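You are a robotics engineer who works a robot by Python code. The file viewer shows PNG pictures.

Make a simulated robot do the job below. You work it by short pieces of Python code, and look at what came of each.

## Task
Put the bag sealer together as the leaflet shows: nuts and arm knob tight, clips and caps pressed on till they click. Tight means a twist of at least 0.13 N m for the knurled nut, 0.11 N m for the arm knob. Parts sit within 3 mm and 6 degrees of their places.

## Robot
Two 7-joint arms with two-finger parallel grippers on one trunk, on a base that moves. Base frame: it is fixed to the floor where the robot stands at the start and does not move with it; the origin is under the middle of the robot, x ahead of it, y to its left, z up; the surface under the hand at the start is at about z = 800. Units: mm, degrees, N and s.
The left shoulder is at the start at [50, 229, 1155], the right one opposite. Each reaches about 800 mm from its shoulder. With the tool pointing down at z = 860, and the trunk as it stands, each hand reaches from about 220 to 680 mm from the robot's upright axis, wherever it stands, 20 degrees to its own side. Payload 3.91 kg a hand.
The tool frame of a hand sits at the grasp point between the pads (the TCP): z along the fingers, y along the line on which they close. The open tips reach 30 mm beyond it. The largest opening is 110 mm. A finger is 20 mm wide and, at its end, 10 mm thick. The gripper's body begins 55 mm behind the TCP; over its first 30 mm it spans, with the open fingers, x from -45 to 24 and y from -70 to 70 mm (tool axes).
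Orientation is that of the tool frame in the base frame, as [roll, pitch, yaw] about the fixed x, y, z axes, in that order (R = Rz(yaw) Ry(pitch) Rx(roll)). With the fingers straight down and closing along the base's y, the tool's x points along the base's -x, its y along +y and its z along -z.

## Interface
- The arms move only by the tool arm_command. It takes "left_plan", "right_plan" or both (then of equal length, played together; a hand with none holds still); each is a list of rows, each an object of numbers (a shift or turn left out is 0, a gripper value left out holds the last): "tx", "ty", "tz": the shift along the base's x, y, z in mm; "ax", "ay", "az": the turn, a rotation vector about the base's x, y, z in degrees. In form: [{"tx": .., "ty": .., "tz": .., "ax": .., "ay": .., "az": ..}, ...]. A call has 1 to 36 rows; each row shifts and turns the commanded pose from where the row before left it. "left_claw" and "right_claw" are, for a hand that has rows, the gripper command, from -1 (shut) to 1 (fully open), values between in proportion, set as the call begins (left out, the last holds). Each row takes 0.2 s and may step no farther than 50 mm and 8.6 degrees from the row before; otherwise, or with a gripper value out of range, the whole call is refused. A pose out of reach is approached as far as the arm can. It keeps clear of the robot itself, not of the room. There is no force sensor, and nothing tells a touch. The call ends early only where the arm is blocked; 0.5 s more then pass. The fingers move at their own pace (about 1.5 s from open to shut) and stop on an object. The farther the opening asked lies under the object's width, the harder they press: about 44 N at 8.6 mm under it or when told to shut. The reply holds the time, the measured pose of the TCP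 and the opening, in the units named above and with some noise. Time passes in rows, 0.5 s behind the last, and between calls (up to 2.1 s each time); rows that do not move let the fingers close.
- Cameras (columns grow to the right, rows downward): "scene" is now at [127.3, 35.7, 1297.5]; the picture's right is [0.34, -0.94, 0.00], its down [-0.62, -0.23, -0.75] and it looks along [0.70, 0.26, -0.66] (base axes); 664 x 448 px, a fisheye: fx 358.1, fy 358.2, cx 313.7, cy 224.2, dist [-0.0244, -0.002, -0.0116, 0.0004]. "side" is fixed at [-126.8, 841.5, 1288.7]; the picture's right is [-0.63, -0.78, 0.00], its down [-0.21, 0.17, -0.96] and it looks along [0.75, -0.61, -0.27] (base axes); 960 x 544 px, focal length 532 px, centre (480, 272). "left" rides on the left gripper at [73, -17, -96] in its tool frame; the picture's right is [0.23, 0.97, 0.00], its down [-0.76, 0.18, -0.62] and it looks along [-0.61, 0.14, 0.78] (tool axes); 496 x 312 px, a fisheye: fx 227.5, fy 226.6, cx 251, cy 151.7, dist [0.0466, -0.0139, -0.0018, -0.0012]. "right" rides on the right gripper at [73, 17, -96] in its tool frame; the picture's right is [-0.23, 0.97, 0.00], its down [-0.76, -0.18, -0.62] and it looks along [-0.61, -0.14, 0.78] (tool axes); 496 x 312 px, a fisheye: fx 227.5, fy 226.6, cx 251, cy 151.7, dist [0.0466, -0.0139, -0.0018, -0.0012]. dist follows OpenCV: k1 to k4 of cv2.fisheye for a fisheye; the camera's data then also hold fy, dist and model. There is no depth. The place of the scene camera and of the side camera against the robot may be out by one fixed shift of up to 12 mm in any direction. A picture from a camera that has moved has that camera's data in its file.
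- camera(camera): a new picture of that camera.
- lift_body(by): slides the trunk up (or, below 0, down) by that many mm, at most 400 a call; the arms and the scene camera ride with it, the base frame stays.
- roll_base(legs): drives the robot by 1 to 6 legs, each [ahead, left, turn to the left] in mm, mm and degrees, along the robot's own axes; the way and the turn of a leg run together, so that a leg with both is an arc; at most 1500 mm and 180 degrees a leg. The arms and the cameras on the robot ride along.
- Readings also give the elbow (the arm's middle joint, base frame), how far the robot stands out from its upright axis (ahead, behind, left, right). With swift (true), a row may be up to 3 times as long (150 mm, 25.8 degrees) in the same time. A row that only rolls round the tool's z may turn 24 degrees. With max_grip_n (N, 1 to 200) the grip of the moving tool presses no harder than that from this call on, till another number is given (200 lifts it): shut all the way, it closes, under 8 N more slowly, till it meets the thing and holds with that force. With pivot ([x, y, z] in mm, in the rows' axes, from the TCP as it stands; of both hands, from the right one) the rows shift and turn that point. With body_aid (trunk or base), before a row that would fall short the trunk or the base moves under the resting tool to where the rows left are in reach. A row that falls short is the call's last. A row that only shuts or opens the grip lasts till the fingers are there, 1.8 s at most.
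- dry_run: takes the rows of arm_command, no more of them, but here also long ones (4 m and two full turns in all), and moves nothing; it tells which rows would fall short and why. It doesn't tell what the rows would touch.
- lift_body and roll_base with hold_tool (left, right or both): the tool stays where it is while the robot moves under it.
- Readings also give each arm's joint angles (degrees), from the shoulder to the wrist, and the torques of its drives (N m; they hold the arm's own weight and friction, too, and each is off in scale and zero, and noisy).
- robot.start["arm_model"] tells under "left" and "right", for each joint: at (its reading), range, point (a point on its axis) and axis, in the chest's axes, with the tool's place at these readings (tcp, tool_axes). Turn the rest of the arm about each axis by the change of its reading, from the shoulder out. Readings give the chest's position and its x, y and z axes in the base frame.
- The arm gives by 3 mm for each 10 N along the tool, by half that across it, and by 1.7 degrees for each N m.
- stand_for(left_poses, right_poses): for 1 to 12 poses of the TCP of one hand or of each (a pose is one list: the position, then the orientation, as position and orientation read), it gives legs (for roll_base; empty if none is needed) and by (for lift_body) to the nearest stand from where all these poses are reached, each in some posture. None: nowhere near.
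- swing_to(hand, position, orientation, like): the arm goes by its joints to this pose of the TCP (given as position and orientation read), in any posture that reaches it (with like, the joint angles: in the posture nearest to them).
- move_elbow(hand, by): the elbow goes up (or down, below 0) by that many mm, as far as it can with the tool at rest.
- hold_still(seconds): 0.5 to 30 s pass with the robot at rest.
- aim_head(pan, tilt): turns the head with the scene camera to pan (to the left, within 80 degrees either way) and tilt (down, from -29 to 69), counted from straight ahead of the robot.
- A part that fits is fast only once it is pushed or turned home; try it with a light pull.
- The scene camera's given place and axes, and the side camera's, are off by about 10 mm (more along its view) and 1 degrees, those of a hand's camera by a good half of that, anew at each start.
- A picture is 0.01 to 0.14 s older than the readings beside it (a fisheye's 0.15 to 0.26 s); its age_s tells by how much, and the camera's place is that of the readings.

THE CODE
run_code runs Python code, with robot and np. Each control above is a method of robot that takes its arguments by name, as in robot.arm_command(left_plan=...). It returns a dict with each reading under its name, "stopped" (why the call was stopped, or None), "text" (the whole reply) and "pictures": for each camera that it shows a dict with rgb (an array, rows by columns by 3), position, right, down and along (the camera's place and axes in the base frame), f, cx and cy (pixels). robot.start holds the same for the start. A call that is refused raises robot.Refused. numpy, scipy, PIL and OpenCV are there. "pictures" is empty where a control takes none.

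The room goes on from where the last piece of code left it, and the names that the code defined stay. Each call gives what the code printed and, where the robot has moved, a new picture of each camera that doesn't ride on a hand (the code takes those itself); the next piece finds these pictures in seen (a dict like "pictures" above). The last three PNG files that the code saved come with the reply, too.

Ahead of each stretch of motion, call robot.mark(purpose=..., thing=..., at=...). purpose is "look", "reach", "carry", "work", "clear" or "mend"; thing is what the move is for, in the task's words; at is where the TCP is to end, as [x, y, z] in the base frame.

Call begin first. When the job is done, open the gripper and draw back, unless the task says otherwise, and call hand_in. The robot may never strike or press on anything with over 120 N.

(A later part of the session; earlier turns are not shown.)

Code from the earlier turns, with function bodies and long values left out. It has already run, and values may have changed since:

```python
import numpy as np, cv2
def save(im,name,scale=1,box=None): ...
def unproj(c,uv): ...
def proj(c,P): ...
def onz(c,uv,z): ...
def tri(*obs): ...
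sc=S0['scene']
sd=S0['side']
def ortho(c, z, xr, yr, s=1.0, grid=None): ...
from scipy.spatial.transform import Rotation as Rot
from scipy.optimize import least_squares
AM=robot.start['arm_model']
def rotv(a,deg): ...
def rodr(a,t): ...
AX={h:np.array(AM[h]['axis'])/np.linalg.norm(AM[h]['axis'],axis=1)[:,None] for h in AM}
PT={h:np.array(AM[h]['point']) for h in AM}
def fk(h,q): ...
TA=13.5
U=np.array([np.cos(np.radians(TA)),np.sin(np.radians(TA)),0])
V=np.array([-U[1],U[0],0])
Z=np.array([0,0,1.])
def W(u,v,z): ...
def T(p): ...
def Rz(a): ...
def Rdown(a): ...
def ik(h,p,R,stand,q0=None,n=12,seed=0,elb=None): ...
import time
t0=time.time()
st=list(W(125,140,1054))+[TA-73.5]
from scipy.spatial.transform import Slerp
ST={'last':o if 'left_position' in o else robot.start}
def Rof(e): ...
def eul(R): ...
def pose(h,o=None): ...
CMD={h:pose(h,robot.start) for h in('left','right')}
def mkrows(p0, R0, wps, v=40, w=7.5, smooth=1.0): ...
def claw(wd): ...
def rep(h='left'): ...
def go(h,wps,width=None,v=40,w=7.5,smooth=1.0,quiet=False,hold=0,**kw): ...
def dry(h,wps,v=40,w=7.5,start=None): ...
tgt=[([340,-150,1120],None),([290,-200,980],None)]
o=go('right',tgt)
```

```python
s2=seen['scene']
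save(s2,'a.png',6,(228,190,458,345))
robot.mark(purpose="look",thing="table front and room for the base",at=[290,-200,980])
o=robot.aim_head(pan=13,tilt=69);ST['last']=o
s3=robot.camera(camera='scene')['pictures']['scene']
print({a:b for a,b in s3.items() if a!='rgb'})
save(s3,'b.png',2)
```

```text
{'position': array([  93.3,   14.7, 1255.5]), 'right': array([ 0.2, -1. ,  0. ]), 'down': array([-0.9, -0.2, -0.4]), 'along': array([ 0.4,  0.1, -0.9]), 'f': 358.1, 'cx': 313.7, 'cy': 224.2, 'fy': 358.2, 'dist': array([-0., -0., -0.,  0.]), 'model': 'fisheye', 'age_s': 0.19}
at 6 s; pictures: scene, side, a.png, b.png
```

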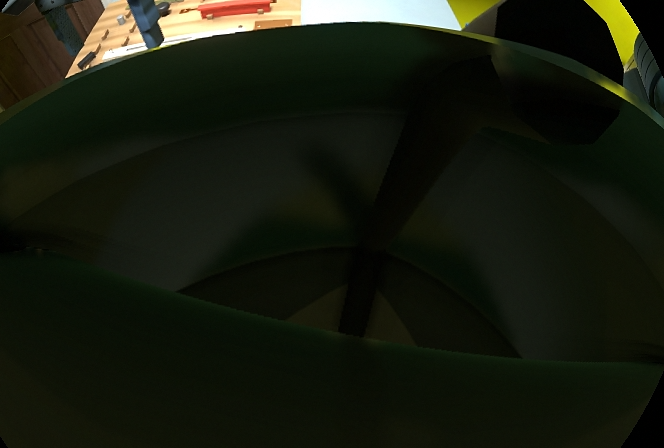

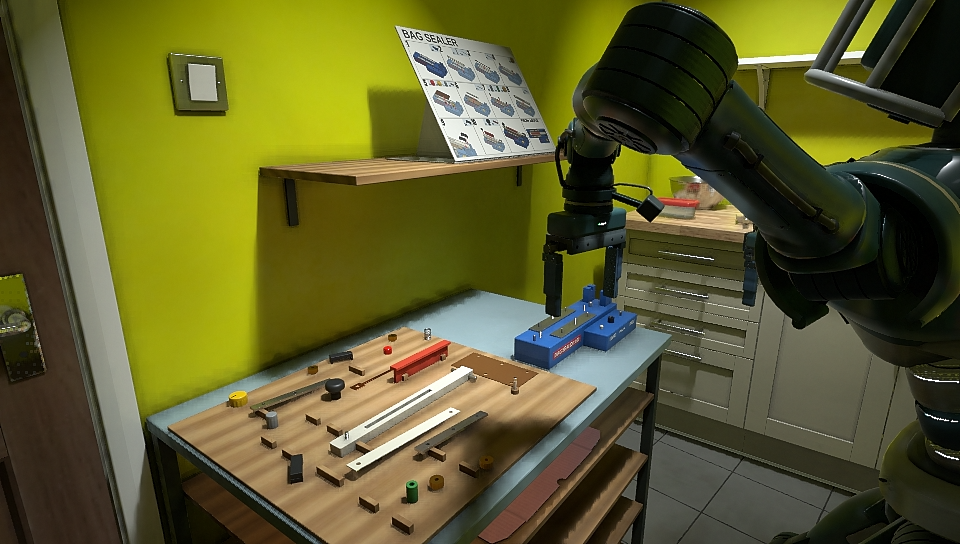

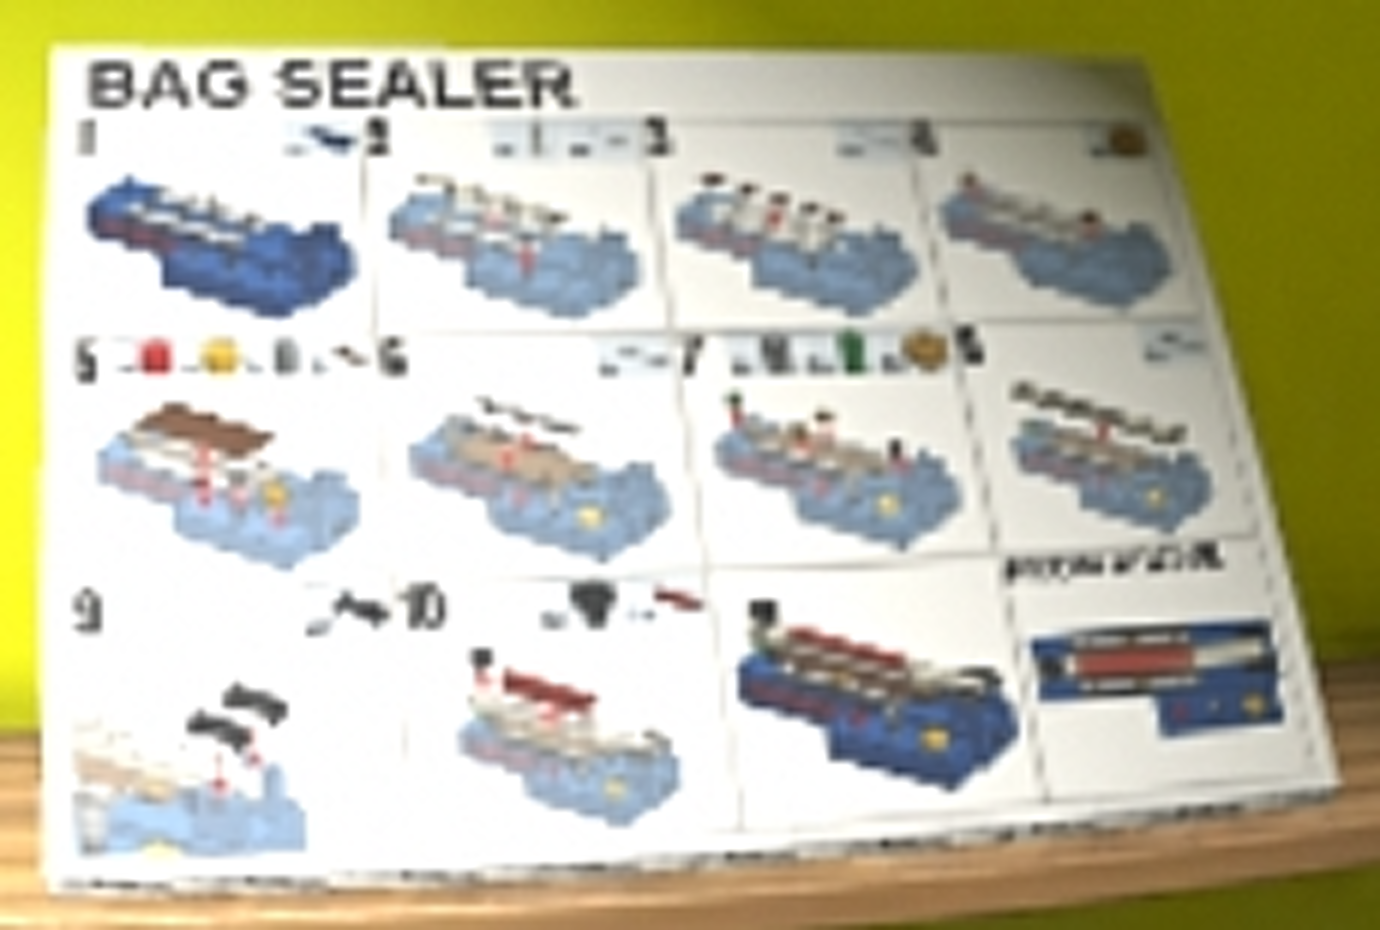

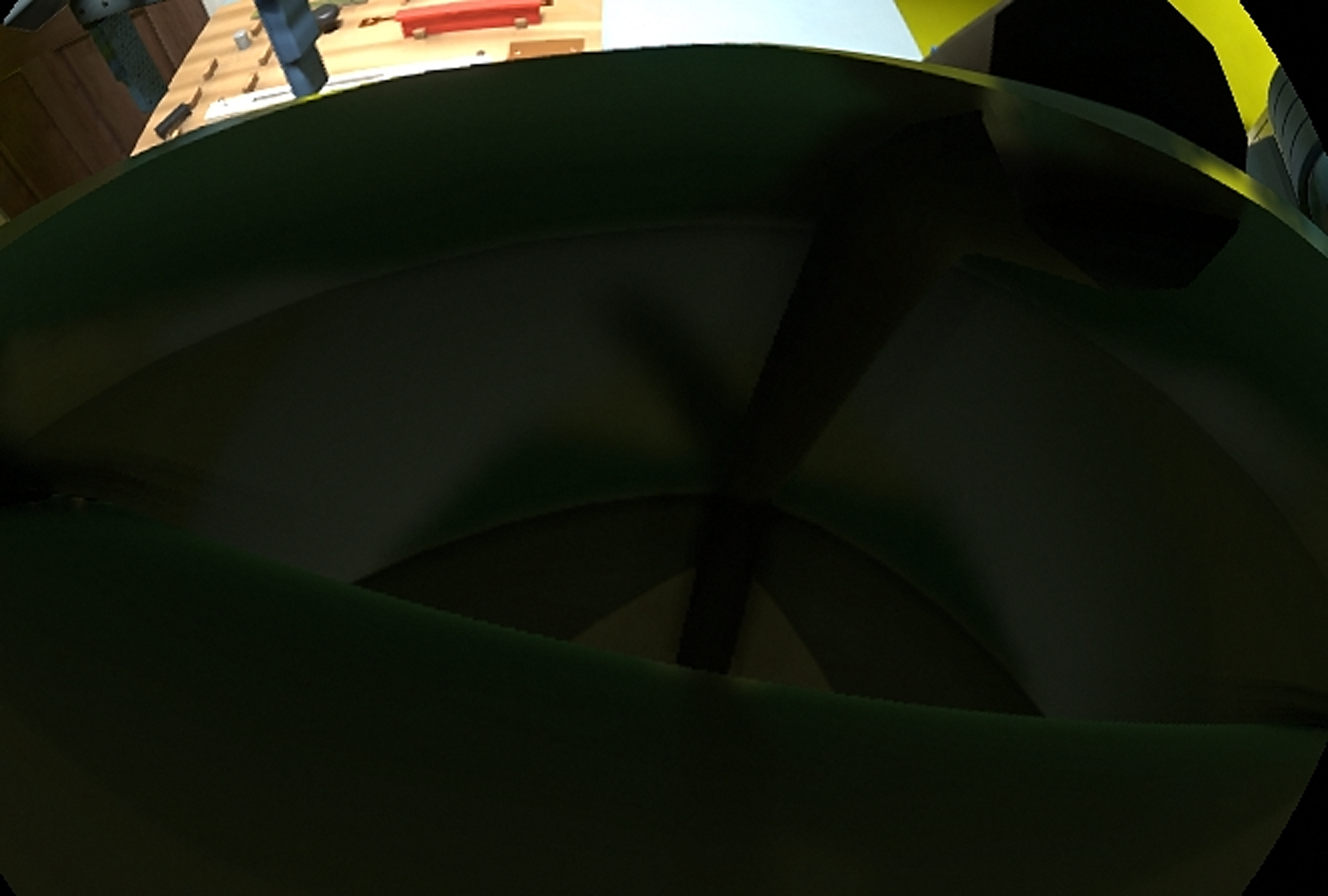

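```python
robot.mark(purpose="look",thing="sealer base and parts",at=[290,-200,980])
o=robot.aim_head(pan=8,tilt=42);ST['last']=o
def snap(c,n=1):
    ps=[robot.camera(camera=c)['pictures'][c] for _ in range(n)]
    p=dict(ps[-1]);p['rgb']=np.mean([x['rgb'] for x in ps],0).round().astype(np.uint8)
    for k in('position','right','down','along'): p[k]=np.mean([x[k] for x in ps],0)
    return p
s4=snap('scene',3)
save(s4,'a.png',2)
res=set()
for u in (860,900,930,960,990,1020):
    for v in (0,100,200,300):
        o=robot.stand_for(left_poses=[list(W(u,v,840))+[180,0,193]])
        if o.get('legs'):
            lg=np.array(o['legs']);print(u,v,T([lg[0,0],lg[0,1],0])[:2],lg[:,2].sum(),o['by'],len(lg))
        else: print(u,v,o['text'])
print(o.keys())
```

```text
860 0 [ 606.7 -685.6] 0.0 -100.0 1
860 100 [107.9 128.3] -60.0 -100.0 2
860 200 [125.5 201.3] -60.0 -100.0 2
860 300 [125.5 201.3] -60.0 -100.0 2
900 0 [ 606.7 -685.6] 0.0 -100.0 1
900 100 [107.9 128.3] -60.0 -100.0 2
900 200 [125.5 201.3] -60.0 -100.0 2
900 300 [125.5 201.3] -60.0 -100.0 2
930 0 [ 606.7 -685.6] 0.0 -100.0 1
930 100 legs: None
by: None
930 200 [125.5 201.3] -60.0 -100.0 2
930 300 [125.5 201.3] -60.0 -100.0 2
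960 0 [ 606.7 -685.6] 0.0 -100.0 1
960 100 legs: None
by: None
960 200 legs: None
by: None
960 300 [665.2 843. ] -90.0 0.0 2
990 0 [ 606.7 -685.6] 0.0 -100.0 1
990 100 legs: None
by: None
990 200 legs: None
by: None
990 300 [665.2 843. ] -90.0 0.0 2
1020 0 [ 606.7 -685.6] 0.0 -100.0 1
1020 100 legs: None
by: None
1020 200 legs: None
by: None
1020 300 [665.2 843. ] -90.0 0.0 2
dict_keys(['stopped', 'text', 'legs', 'by', 'pictures'])
at 7 s; pictures: scene, side, a.png
```

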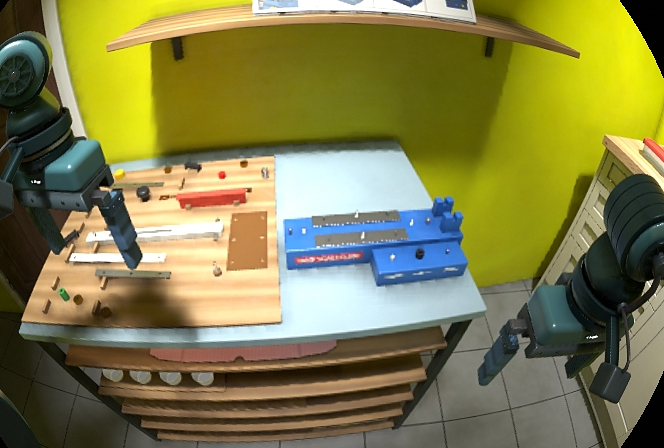

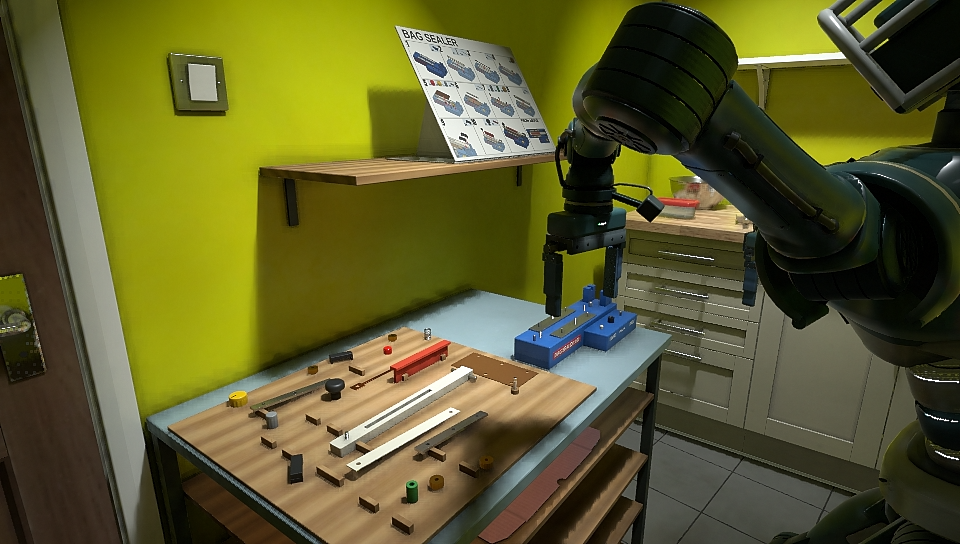

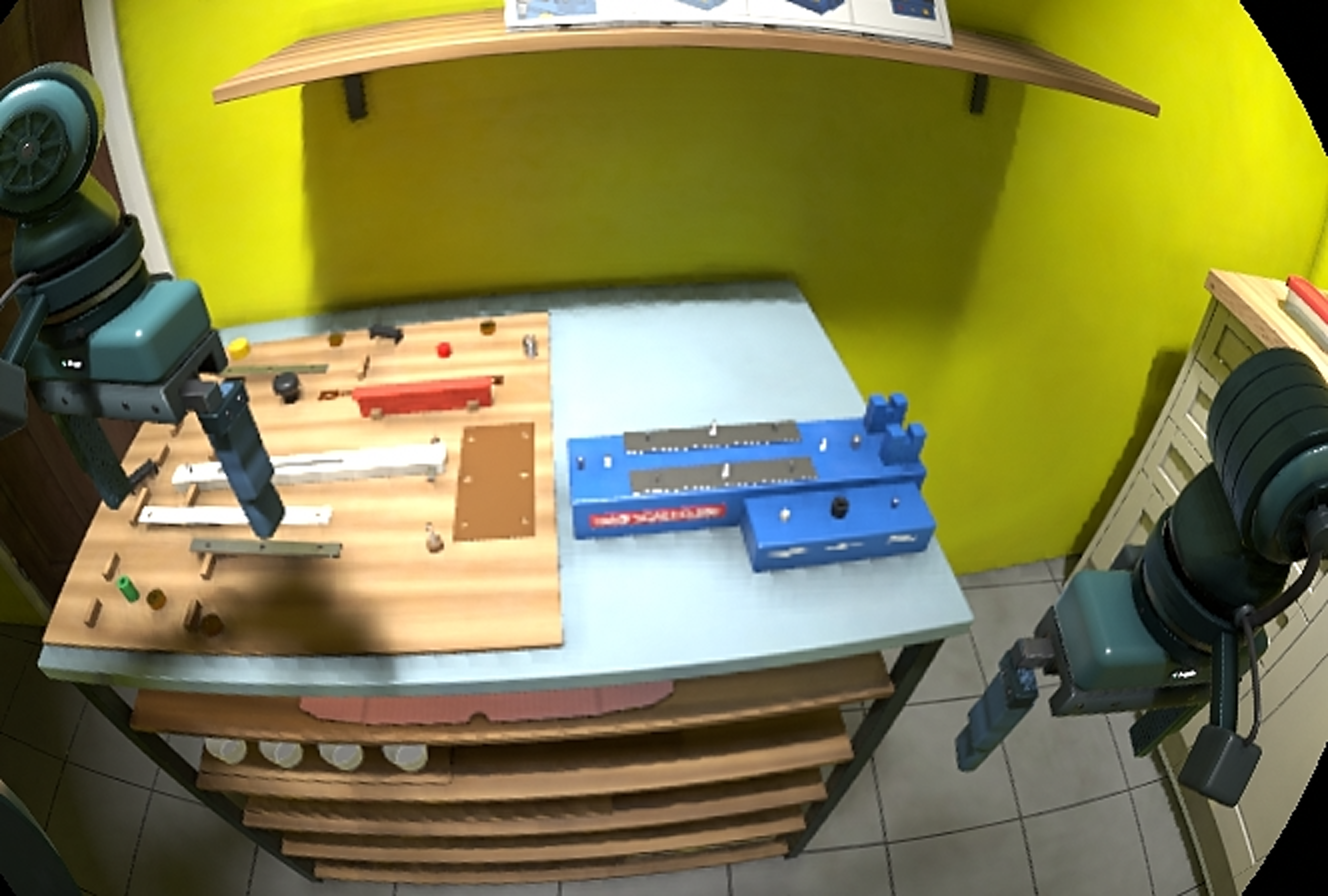

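```python
print(T(onz(s4,[(158,440),(395,428)],0)))
print(T(onz(s4,[(20,328),(486,311),(397,141)],805)))
d=W(127,150,0)-np.array([-2,0.1,0]);th=-60
b=Rz(-th/2+0.2)@d/np.sinc(np.radians(th/2)/np.pi)
print(b)
robot.mark(purpose="reach",thing="work stand beside the table",at=W(500,-86,1065).tolist())
o=robot.roll_base(legs=[[float(b[0]),float(b[1]),th]]);ST['last']=o
print(o['text'])
CMD={h:pose(h) for h in('left','right')}
L1=snap('left',3);save(L1,'a.png',2.5)
```

```text
[[ 426.3  535.4    0. ]
 [ 436.  -341.4    0. ]]
[[ 419.3  547.2  805. ]
 [ 417.1 -348.4  805. ]
 [1008.9 -342.9  805. ]]
[-10.5 206.4   0. ]
time: 9.9
left_position: [507.4, 27.8, 1065.4]
left_orientation: [-180.0, 0.0, 119.2]
left_width: 109.7
left_joint angles: [-16.5, 121.1, 26.6, 127.4, 118.2, -77.8, 46.1]
left_joint torques: [7.36, 8.18, 4.08, -2.46, -0.04, 0.0, -0.02]
left_elbow: [575.9, 315.1, 1311.4]
right_position: [59.5, -174.4, 980.3]
right_orientation: [-180.0, -0.1, 119.1]
right_width: 110.2
right_joint angles: [95.4, 61.2, -91.7, 140.8, -86.0, 89.9, -100.4]
right_joint torques: [10.19, -1.51, 4.92, 0.84, 0.09, 0.26, -0.15]
right_elbow: [-232.4, -252.7, 1172.3]
trunk travel left (down, up): [-374.0, 129.0]
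robot x, y, heading: [93.7, 178.6, -60.8]
stands out: [381.0, 295.0, 564.0, 549.0]
chest position: [92.9, 176.0, 1153.7]
chest axes: [[0.4873, -0.8732, -0.0003], [0.8732, 0.4873, -0.0002], [0.0003, -0.0001, 1.0]]
head pan, tilt: [8.1, 42.1]
at 10 s; pictures: scene, side, a.png
```

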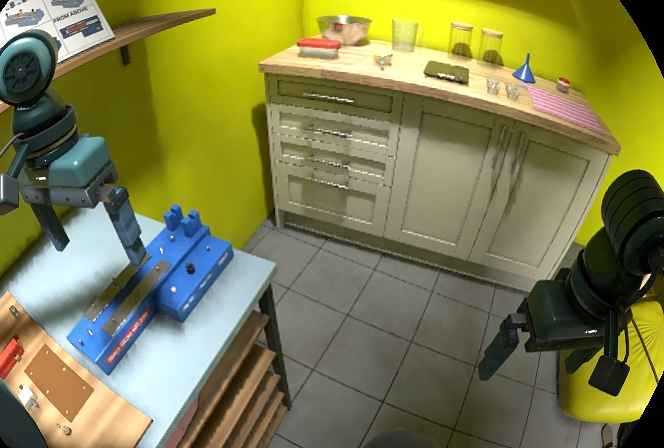

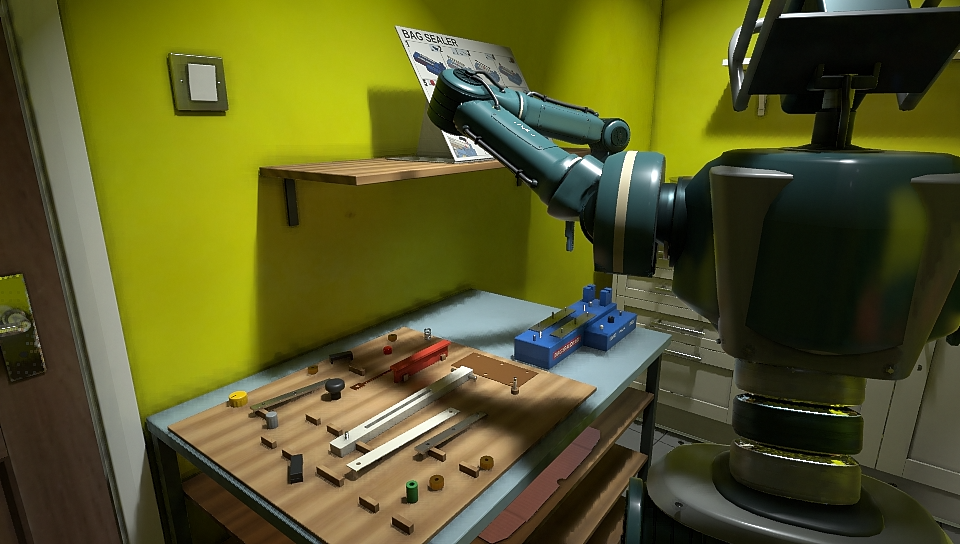

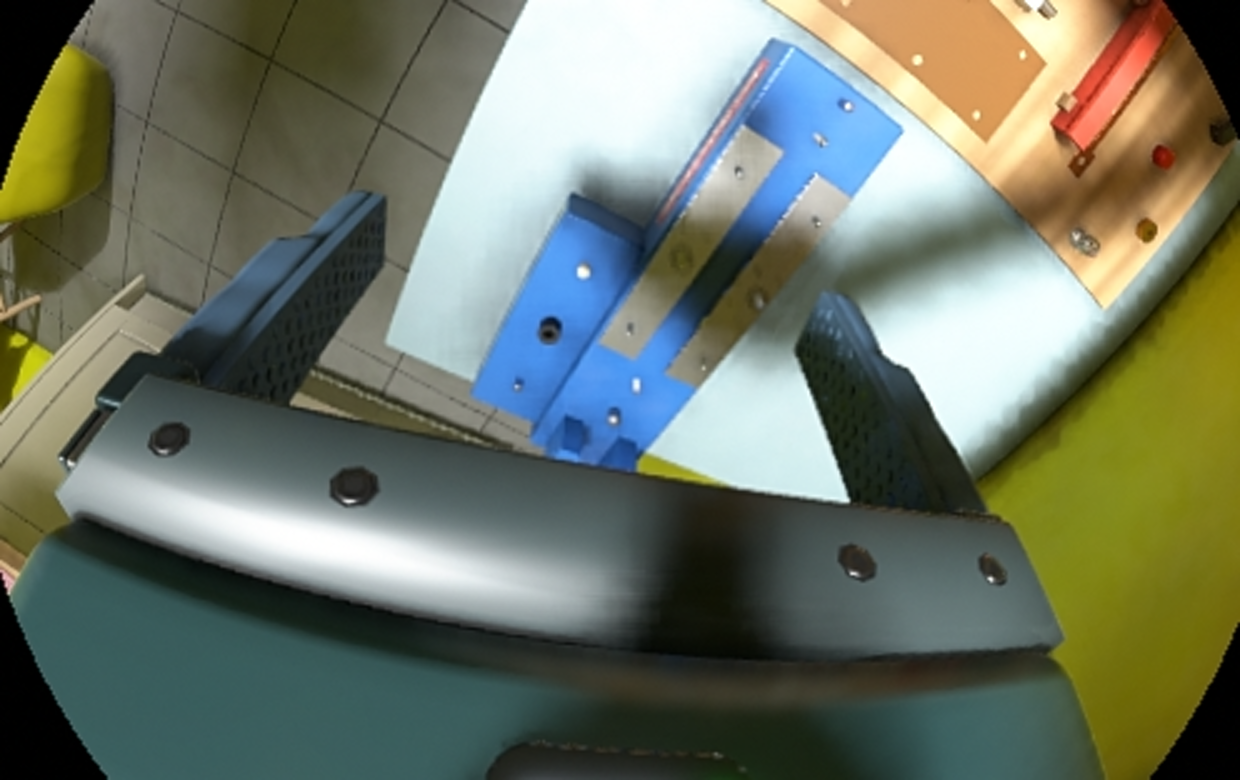

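```python
s5=seen['scene']
def tt(*a):
    p,e=tri(*a);print(T(p),e);return p
tt((s4,(579,53)),(s5,(216,9)),(s2,(554,309)))
tt((s4,(107,46)),(sd,(356,172)),(s2,(95,336)))
BR=tt((s4,(476,22)),(s5,(114,34)),(s2,(451,321)))
BL=tt((s4,(253,13)),(sd,(455,162)),(s2,(236,338)))
TL=tt((s2,(236.5,197.5)),(sd,(396,26)))
TR=tt((s2,(419,199.5)),(sd,(510,47)))
print(np.linalg.norm(BR-BL),np.linalg.norm(TL-BL),np.linalg.norm(TR-TL))
e1=-V;e2=(TL-BL);e2-=e1*(e2@e1);e2/=np.linalg.norm(e2);nn=np.cross(e1,e2);print(T(e2*100),T(nn*100))
CAMP=np.array([73,-17,-96.])
def readpose(a,b,dist=200,beta=15):
    P=BL+a*e1+b*e2;c=P+nn*dist
    z=-nn*np.cos(np.radians(beta))+V*np.sin(np.radians(beta));x=V*np.cos(np.radians(beta))+nn*np.sin(np.radians(beta))
    R=np.c_[x,np.cross(z,x),z];return c-R@CAMP,R
def stand():
    o=ST['last'];ax=o['chest axes'][0];return list(o['chest position'])+[np.degrees(np.arctan2(ax[1],ax[0]))]
for a,b in[(100,190),(310,190),(310,80),(100,80)]:
    p,R=readpose(a,b);print(T(p),T(p-190*R[:,2]))
    r=ik('left',p,R,stand(),q0=np.array(ST['last']['left_joint angles']),n=1)
    print([(x[0].round(0).tolist(),T(x[1]).round(0).tolist()) for x in r[:3]])
p1,R1=readpose(110,190)
wps=[(W(560,-110,1200),Slerp([0,1],Rot.from_matrix([CMD['left'][1],R1]))(0.5).as_matrix()),(p1-W(70,0,0),R1),(p1,R1),readpose(310,190),readpose(310,80),readpose(110,80)]
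dry('left',wps)
```

```text
[ 770.4 -711.5 1199.4] [7.4, 6.3, 6.9]
[ 742.6  292.5 1203.4] [4.2, 8.6, 5.1]
[ 770.6 -394.4 1213.2] [2.8, 3.6, 6.2]
[ 765.4   24.5 1208.8] [3.6, 2.5, 5.9]
[ 914.1   28.1 1470.4] [2.2, 2.2]
[ 929.7 -399.5 1474.9] [1.9, 1.9]
418.89781705997456 300.924930710127 427.93001882074475
[49.4 -0.  86.9] [-86.9   0.   49.4]
[ 790.9 -121.2 1432.4] [ 631.3 -170.4 1523.1]
[([-26.0, 145.0, 38.0, 53.0, 66.0, -106.0, -29.0], [562.0, 86.0, 1382.0])]
[ 790.9 -331.2 1432.4] [ 631.3 -380.4 1523.1]
[]
[ 736.5 -331.2 1336.8] [ 577.  -380.4 1427.5]
[]
[ 736.5 -121.2 1336.8] [ 577.  -170.4 1427.5]
[([-15.0, 145.0, 21.0, 84.0, 81.0, -104.0, -3.0], [554.0, 128.0, 1398.0])]
left hand would fall short: row 15, 16, 17, 18, 19 (row 15: joint 2 at its end (1 is at the shoulder); short by 24.0 mm and 0.0 degrees; another posture of the arm reaches the last pose; with body_aid the robot looks for a place from which the rows are in reach)
at 10 s; pictures: scene, side
```

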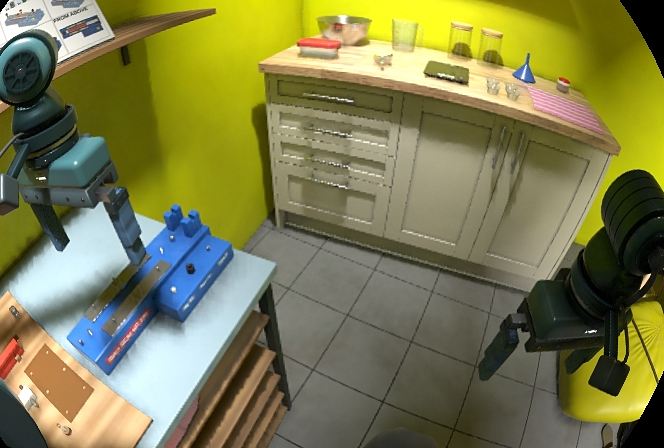

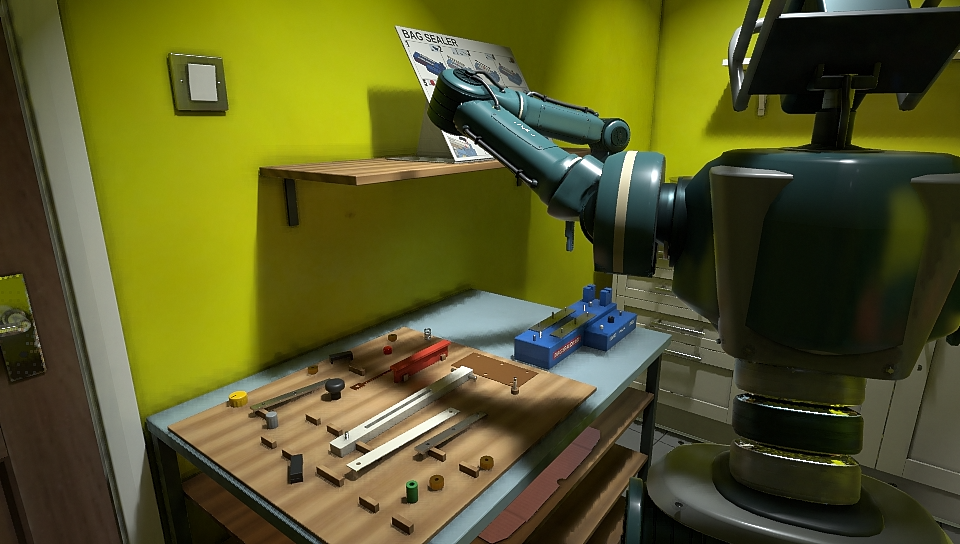

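```python
def readpose(a,b,dist=200,beta=20,side=0):
    P=BL+a*e1+b*e2
    n2=nn*np.cos(np.radians(side))+V*np.sin(np.radians(side));c=P+n2*dist
    z=-n2*np.cos(np.radians(beta))+e2*np.sin(np.radians(beta));x=e2*np.cos(np.radians(beta))+n2*np.sin(np.radians(beta))
    R=np.c_[x,np.cross(z,x),z];return c-R@CAMP,R
st=stand();st[2]+=128
q0=np.array(ST['last']['left_joint angles'])
for a,b in[(100,200),(310,200),(310,85),(100,85)]:
    p,R=readpose(a,b,side=10);print(T(p),T(p+30*R[:,2]),T(p-190*R[:,2]))
    for elb in (1130,1230):
        r=ik('left',p,R,st,q0=np.array([30,40,-20,100,150,-80,0.]),n=6,elb=elb)
        print('  ',[(x[0].round(0).tolist(),T(x[1]).round(0).tolist()) for x in r[:4]])
st=stand()
for name,(u,v,z) in dict(green=(500,435,840),nut=(464,326,840),strip=(598,350,840),clip2=(679,495,840),nut1=(914,295,840),nut2=(910,85,840),t1=(600,-60,900),t2=(600,-280,900),hinge=(600,-350,930),fuse=(552,114,850),wire=(790,170,840)).items():
  for dz in (0,128):
    s=list(st);s[2]+=dz
    r=ik('left',W(u,v,z),Rdown(90),s,q0=np.array([0,50,0,100,90,-90,0.]),n=1,elb=z+190)
    print(name,dz,[(x[0].round(0).tolist(),T(x[1]).round(0).tolist()) for x in r[:3]])
```

```text
[ 771.4  -77.6 1394.3] [ 800.6  -82.4 1389.5] [ 586.4  -46.5 1424.7]
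   [([53.0, 23.0, 19.0, 121.0, 145.0, 95.0, 5.0], [552.0, -31.0, 1126.0]), ([-64.0, 93.0, 93.0, 121.0, -159.0, 105.0, 73.0], [671.0, 213.0, 1299.0]), ([61.0, 6.0, 29.0, 121.0, -45.0, -83.0, 170.0], [480.0, -92.0, 1147.0]), ([-64.0, 93.0, 93.0, 121.0, 21.0, -105.0, -107.0], [671.0, 213.0, 1299.0])]
   [([46.0, 46.0, 9.0, 121.0, 162.0, 106.0, 27.0], [626.0, 62.0, 1147.0]), ([-40.0, 94.0, 68.0, 121.0, -158.0, 105.0, 74.0], [670.0, 217.0, 1306.0]), ([77.0, -16.0, 47.0, 121.0, -55.0, -61.0, 151.0], [379.0, -143.0, 1229.0]), ([-27.0, 94.0, 54.0, 121.0, 23.0, -104.0, -105.0], [670.0, 219.0, 1311.0])]
[ 771.4 -287.6 1394.3] [ 800.6 -292.4 1389.5] [ 586.4 -256.5 1424.7]
   [([67.0, 10.0, 6.0, 79.0, 126.0, 78.0, 31.0], [499.0, -99.0, 1184.0]), ([68.0, 23.0, -11.0, 79.0, -39.0, -88.0, -140.0], [554.0, -68.0, 1193.0]), ([69.0, 27.0, -16.0, 79.0, 145.0, 90.0, 43.0], [569.0, -57.0, 1200.0]), ([67.0, 14.0, 2.0, 79.0, 130.0, 81.0, 33.0], [513.0, -92.0, 1184.0])]
   [([76.0, -12.0, 36.0, 79.0, 100.0, 56.0, 20.0], [396.0, -140.0, 1223.0]), ([74.0, 37.0, -32.0, 79.0, -21.0, -96.0, -127.0], [604.0, -28.0, 1230.0]), ([74.0, 37.0, -33.0, 79.0, 159.0, 96.0, 53.0], [605.0, -28.0, 1230.0]), ([75.0, -11.0, 34.0, 79.0, 102.0, 57.0, 20.0], [401.0, -139.0, 1219.0])]
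[ 714.5 -287.6 1294.3] [ 743.7 -292.4 1289.5] [ 529.6 -256.5 1324.8]
   [([56.0, -17.0, 27.0, 92.0, 102.0, 58.0, 28.0], [356.0, -108.0, 1130.0]), ([103.0, 50.0, -101.0, 92.0, -162.0, 105.0, 98.0], [639.0, 23.0, 1326.0]), ([54.0, -13.0, 22.0, 92.0, 106.0, 63.0, 30.0], [375.0, -101.0, 1119.0]), ([54.0, 26.0, -20.0, 92.0, -38.0, -97.0, -128.0], [556.0, -29.0, 1130.0])]
   [([58.0, -21.0, 32.0, 92.0, 98.0, 53.0, 27.0], [338.0, -113.0, 1143.0]), ([103.0, 50.0, -101.0, 92.0, -162.0, 105.0, 98.0], [639.0, 23.0, 1326.0]), ([58.0, -21.0, 32.0, 92.0, 98.0, 53.0, 27.0], [338.0, -113.0, 1143.0]), ([63.0, 40.0, -40.0, 92.0, -21.0, -105.0, -114.0], [607.0, -4.0, 1181.0])]
[ 714.5  -77.6 1294.3] [ 743.7  -82.4 1289.5] [ 529.6  -46.5 1324.8]
   [([49.0, -21.0, 38.0, 135.0, 130.0, 63.0, -15.0], [332.0, -88.0, 1102.0]), ([-19.0, 95.0, 27.0, 135.0, -162.0, 112.0, 96.0], [670.0, 219.0, 1310.0]), ([49.0, -21.0, 38.0, 135.0, 130.0, 63.0, -15.0], [332.0, -88.0, 1102.0]), ([49.0, -21.0, 38.0, 135.0, -50.0, -63.0, 165.0], [332.0, -88.0, 1102.0])]
   [([49.0, -21.0, 38.0, 135.0, 130.0, 63.0, -15.0], [332.0, -88.0, 1102.0]), ([-19.0, 95.0, 27.0, 135.0, -162.0, 112.0, 96.0], [670.0, 219.0, 1310.0]), ([49.0, -21.0, 38.0, 135.0, 130.0, 63.0, -15.0], [332.0, -88.0, 1102.0]), ([49.0, -21.0, 38.0, 135.0, -50.0, -63.0, 165.0], [332.0, -88.0, 1102.0])]
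green 0 [([-64.0, 98.0, -88.0, 123.0, -77.0, -64.0, 137.0], [670.0, 226.0, 1163.0])]
green 128 [([7.0, 79.0, -145.0, 107.0, 117.0, 55.0, -44.0], [655.0, 252.0, 1212.0])]
nut 0 []
nut 128 [([26.0, 85.0, -145.0, 125.0, -41.0, -48.0, 109.0], [662.0, 245.0, 1241.0])]
strip 0 [([-64.0, 120.0, -78.0, 124.0, 100.0, 54.0, -22.0], [668.0, 119.0, 1209.0])]
strip 128 [([-64.0, 99.0, -56.0, 108.0, 112.0, 33.0, -35.0], [672.0, 212.0, 1287.0])]
clip2 0 [([-64.0, 98.0, -89.0, 86.0, 84.0, 63.0, -2.0], [670.0, 226.0, 1164.0])]
clip2 128 [([2.0, 80.0, -145.0, 70.0, 88.0, 52.0, 1.0], [653.0, 259.0, 1214.0])]
nut1 0 [([-34.0, 60.0, 67.0, 46.0, 52.0, -92.0, -85.0], [614.0, 306.0, 1033.0])]
nut1 128 []
nut2 0 [([-2.0, 66.0, 24.0, 53.0, 57.0, -92.0, -59.0], [644.0, 226.0, 1033.0])]
nut2 128 [([25.0, 49.0, 41.0, 24.0, 14.0, -77.0, -79.0], [626.0, 137.0, 1115.0])]
t1 0 [([-8.0, 78.0, 2.0, 122.0, 77.0, -91.0, 15.0], [661.0, 234.0, 1090.0])]
t1 128 [([-10.0, 52.0, -2.0, 112.0, 51.0, -92.0, 3.0], [598.0, 241.0, 1091.0])]
t2 0 [([70.0, 48.0, -70.0, 76.0, 76.0, -92.0, 10.0], [632.0, 19.0, 1085.0])]
t2 128 [([42.0, 31.0, -32.0, 65.0, 43.0, -93.0, -5.0], [563.0, 18.0, 1090.0])]
hinge 0 [([80.0, 34.0, -75.0, 52.0, 78.0, -92.0, 1.0], [588.0, -50.0, 1112.0])]
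hinge 128 [([55.0, 16.0, -21.0, 40.0, 26.0, -92.0, -15.0], [512.0, -63.0, 1127.0])]
fuse 0 []
fuse 128 [([62.0, 95.0, -128.0, 127.0, 39.0, -41.0, 39.0], [659.0, 264.0, 1277.0])]
wire 0 [([-52.0, 49.0, 59.0, 95.0, 66.0, -92.0, -45.0], [563.0, 368.0, 1029.0])]
wire 128 [([-20.0, 31.0, 53.0, 80.0, 34.0, -92.0, -66.0], [511.0, 283.0, 1035.0])]
at 10 s; pictures: none, as the robot has not moved
```

```python
robot.mark(purpose="look",thing="leaflet",at=W(500,-92,1190).tolist())
o=robot.lift_body(by=125);ST['last']=o;CMD={h:pose(h) for h in('left','right')};rep()
def readpose(a,b,dist=200,beta=20,side=0,down=0,roll=0):
    P=BL+a*e1+b*e2
    n2=rodr(V,np.radians(-down))@(nn*np.cos(np.radians(side))+V*np.sin(np.radians(side)));c=P+n2*dist
    xx=V-n2*(n2@V);xx/=np.linalg.norm(xx);xx=rodr(-n2,np.radians(roll))@xx
    z=-n2*np.cos(np.radians(beta))+xx*np.sin(np.radians(beta));x=xx*np.cos(np.radians(beta))+n2*np.sin(np.radians(beta))
    R=np.c_[x,np.cross(z,x),z];return c-R@CAMP,R
for kw in(dict(side=20),dict(side=15,roll=45,down=10),dict(side=10,roll=80,down=5)):
    ps=[readpose(a,b,**kw) for a,b in[(105,200),(315,200),(315,85),(105,85)]]
    print(kw,[T(p).round(0).tolist() for p,R in ps],T(ps[0][1].T).round(2).tolist())
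    dry('left',[(ps[0][0]-W(80,0,0),ps[0][1])]+ps)
```

```text
t=12.0 uvz=[ 500.1  -92.6 1190.6] err=[0. 0. 0.] rerr=[0.0, 0.0, 0.0] yaw=105.70 w=109.7 q=[-16.6, 121.1, 26.6, 127.4, 118.2, -77.8, 46.0] elb=[ 635.3  172.9 1434. ] tq=[7.33, 8.84, 4.27, -2.96, 0.15, -0.15, -0.08] stop=None
{'side': 20} [[793.0, -85.0, 1443.0], [793.0, -295.0, 1443.0], [736.0, -295.0, 1343.0], [736.0, -85.0, 1343.0]] [[0.0, 1.0, 0.0], [0.49, -0.0, 0.87], [0.87, -0.0, -0.49]]
every row is in reach
{'side': 15, 'roll': 45, 'down': 10} [[774.0, -95.0, 1401.0], [774.0, -305.0, 1401.0], [717.0, -305.0, 1301.0], [717.0, -95.0, 1301.0]] [[0.07, 0.73, 0.68], [0.07, -0.68, 0.73], [1.0, -0.01, -0.1]]
Traceback (most recent call last):
  File "code12", line 13, in <module>
    dry('left',[(ps[0][0]-W(80,0,0),ps[0][1])]+ps)
    ~~~^^^^^^^^^^^^^^^^^^^^^^^^^^^^^^^^^^^^^^^^^^^
  File "code6", line 47, in dry
    rows,p,R=mkrows(*CMD[h],wps,v,w)
             ~~~~~~^^^^^^^^^^^^^^^^^
  File "code6", line 23, in mkrows
    p=np.array([np.interp(tt,ts,ps[:,i]).mean() for i in range(3)]);R=sl(tt.mean()).as_matrix()
                                                                      ~~^^^^^^^^^^^
ValueError: Interpolation times must be within the range [0.0, 28.68087425193659], both inclusive.
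at 12 s; pictures: scene, side
```

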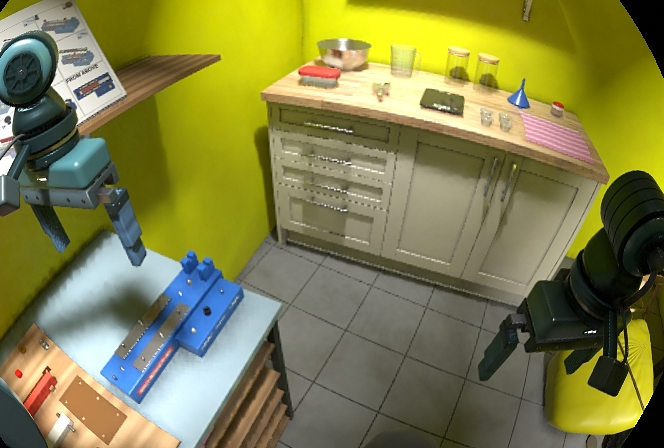

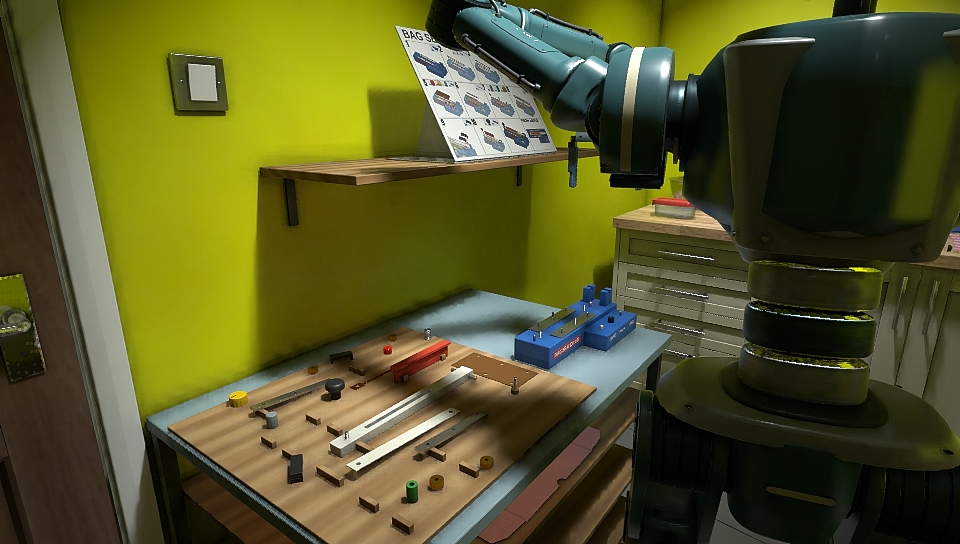

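```python
import inspect
def mkrows(p0,R0,wps,v=40,w=7.5,smooth=1.0):
    ts=[0];ps=[p0];Rs=[R0]
    for wp in wps:
        p=np.array(wp[0],float);R=wp[1] if wp[1] is not None else Rs[-1];vv=wp[2] if len(wp)>2 else v
        a=np.degrees(Rot.from_matrix(R@Rs[-1].T).magnitude())
        ts.append(ts[-1]+max(np.linalg.norm(p-ps[-1])/vv,a/w,1e-3));ps.append(p);Rs.append(R)
    ts=np.array(ts);ps=np.array(ps);sl=Slerp(ts,Rot.from_matrix(np.array(Rs)))
    Tt=ts[-1];sm=smooth if Tt>1.5 else 0
    n=max(int(np.ceil(Tt+sm-1e-6)),1)
    out=[];pp=p0;Rp=R0
    for k in range(1,n+1):
        t=k/n*(Tt+sm)
        tt=np.clip(t-np.linspace(0,sm,9),0,Tt)
        p=np.array([np.interp(tt,ts,ps[:,i]).mean() for i in range(3)]);R=sl(min(tt.mean(),Tt)).as_matrix()
        d=p-pp;rv=np.degrees(Rot.from_matrix(R@Rp.T).as_rotvec())
        out.append(dict(tx=float(d[0]),ty=float(d[1]),tz=float(d[2]),ax=float(rv[0]),ay=float(rv[1]),az=float(rv[2])))
        pp=p;Rp=R
    return out,pp,Rp
def rect(c,O,ea,eb,ar,br,s):
    A,B=np.meshgrid(np.arange(ar[0],ar[1],1/s),np.arange(br[1],br[0],-1/s))
    uv=proj(c,O+A.reshape(-1,1)*ea+B.reshape(-1,1)*eb).astype(np.float32)
    return cv2.remap(c['rgb'],uv[:,0].reshape(A.shape),uv[:,1].reshape(A.shape),cv2.INTER_LANCZOS4)
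p,R=readpose(120,190,dist=190,side=20)
robot.mark(purpose="look",thing="leaflet",at=p.tolist())
go('left',[(p-W(80,0,0),R),(p,R)])
LF=[snap('left',4)]
save(LF[0],'a.png',2);save(rect(LF[0],BL,e1,e2,(-10,260),(40,310),4.5),'b.png')
```

```text
t=15.1 uvz=[ 796.8 -102.9 1428.1] err=[ 0.9  0.7 -1.4] rerr=[0.3, 0.17, -0.1] yaw=89.90 w=109.7 q=[-3.8, 131.9, 13.4, 92.9, 72.4, -88.3, -6.2] elb=[ 596.6  190.8 1485.3] tq=[7.83, 12.64, 4.05, -3.74, -1.29, 0.16, -0.04] stop=None
at 15 s; pictures: scene, side, a.png, b.png
```

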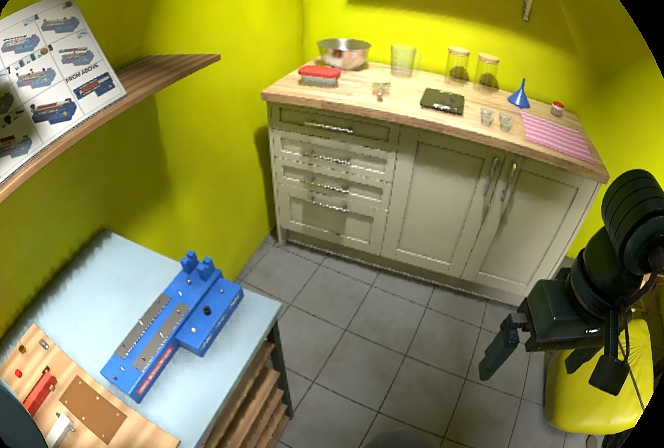

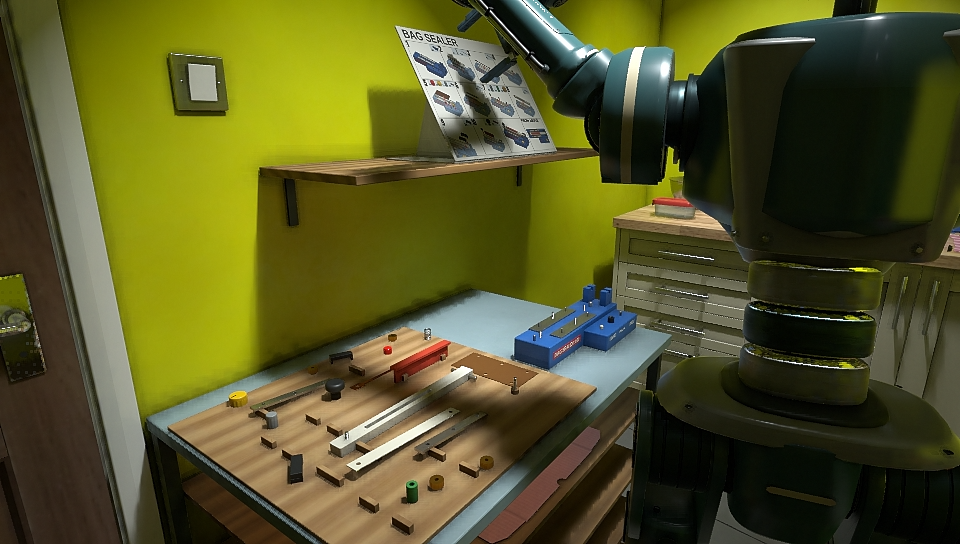

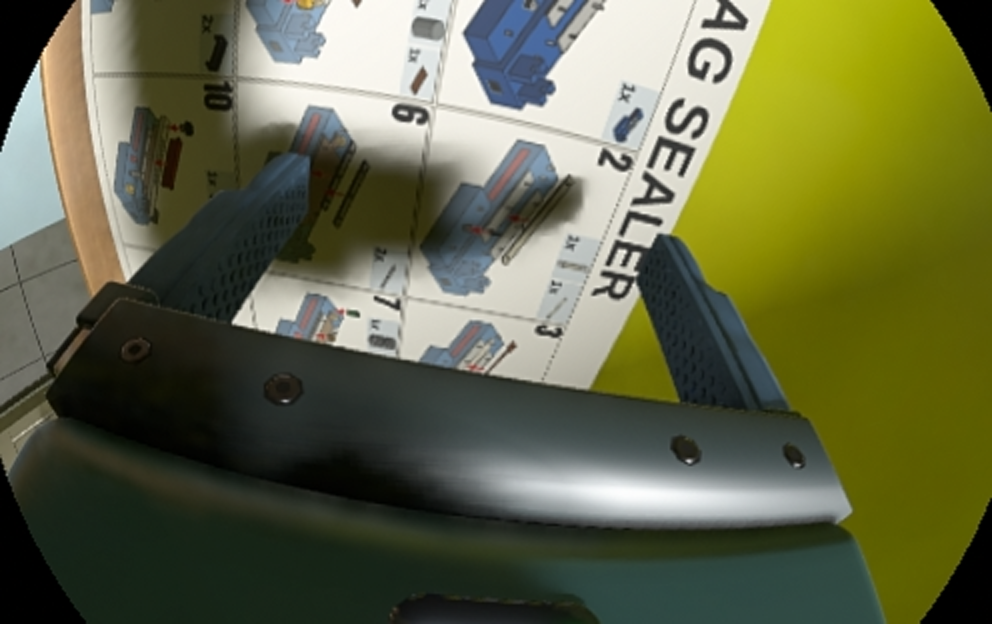

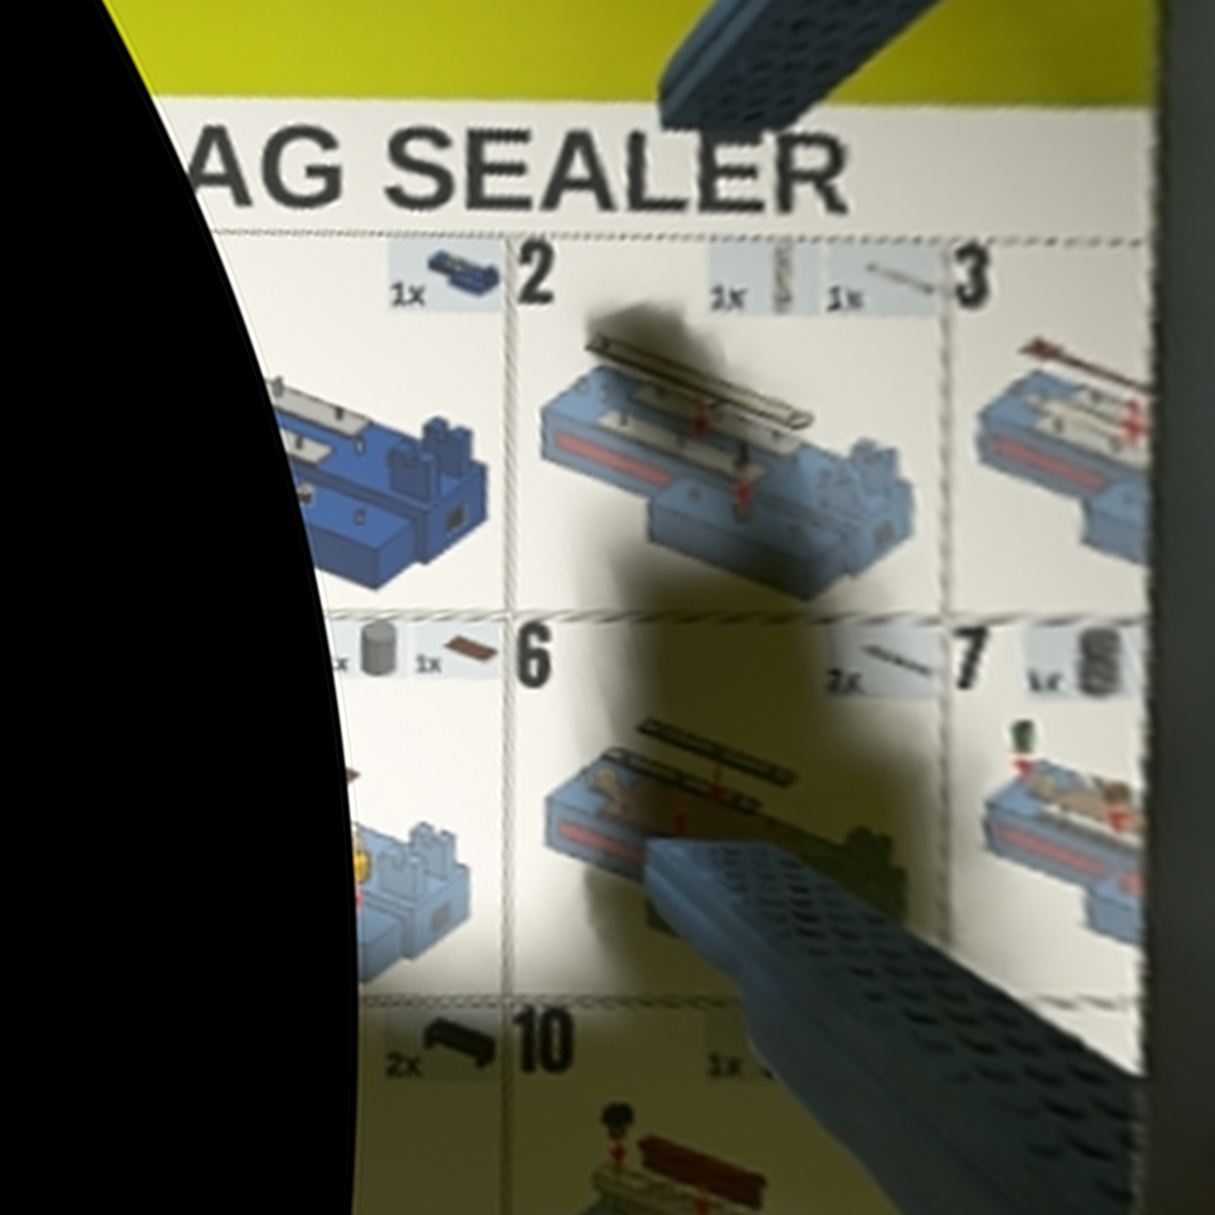

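```python
p,R=readpose(275,175,dist=185,side=20)
robot.mark(purpose="look",thing="leaflet",at=p.tolist())
go('left',[(p,R)]);LF.append(snap('left',4))
save(rect(LF[-1],BL,e1,e2,(190,410),(70,280),5),'a.png')
p,R=readpose(315,72,dist=170,side=20)
robot.mark(purpose="look",thing="leaflet",at=p.tolist())
go('left',[(p,R)]);LF.append(snap('left',6))
save(rect(LF[-1],BL,e1,e2,(240,420),(0,150),7),'b.png')
```

```text
t=16.6 uvz=[ 792.3 -258.9 1412.9] err=[-0.3  1.3 -1.3] rerr=[0.4, 0.27, -0.1] yaw=89.90 w=109.7 q=[-43.2, 142.8, 44.3, 60.0, 67.1, -89.4, -9.4] elb=[ 585.7   32.2 1455.9] tq=[13.77, 6.5, 3.17, -3.19, -1.24, 0.32, 0.01] stop=None
t=17.8 uvz=[ 754.5 -304.4 1317.2] err=[ 0.5  1.  -0.5] rerr=[0.3, 0.07, 0.0] yaw=90.00 w=109.7 q=[-52.7, 146.4, 43.6, 65.0, 67.0, -88.2, 5.2] elb=[ 579.9   -6.5 1432.2] tq=[14.88, 5.04, 3.8, -3.99, -1.0, -0.08, -0.1] stop=None
at 18 s; pictures: scene, side, a.png, b.png
```

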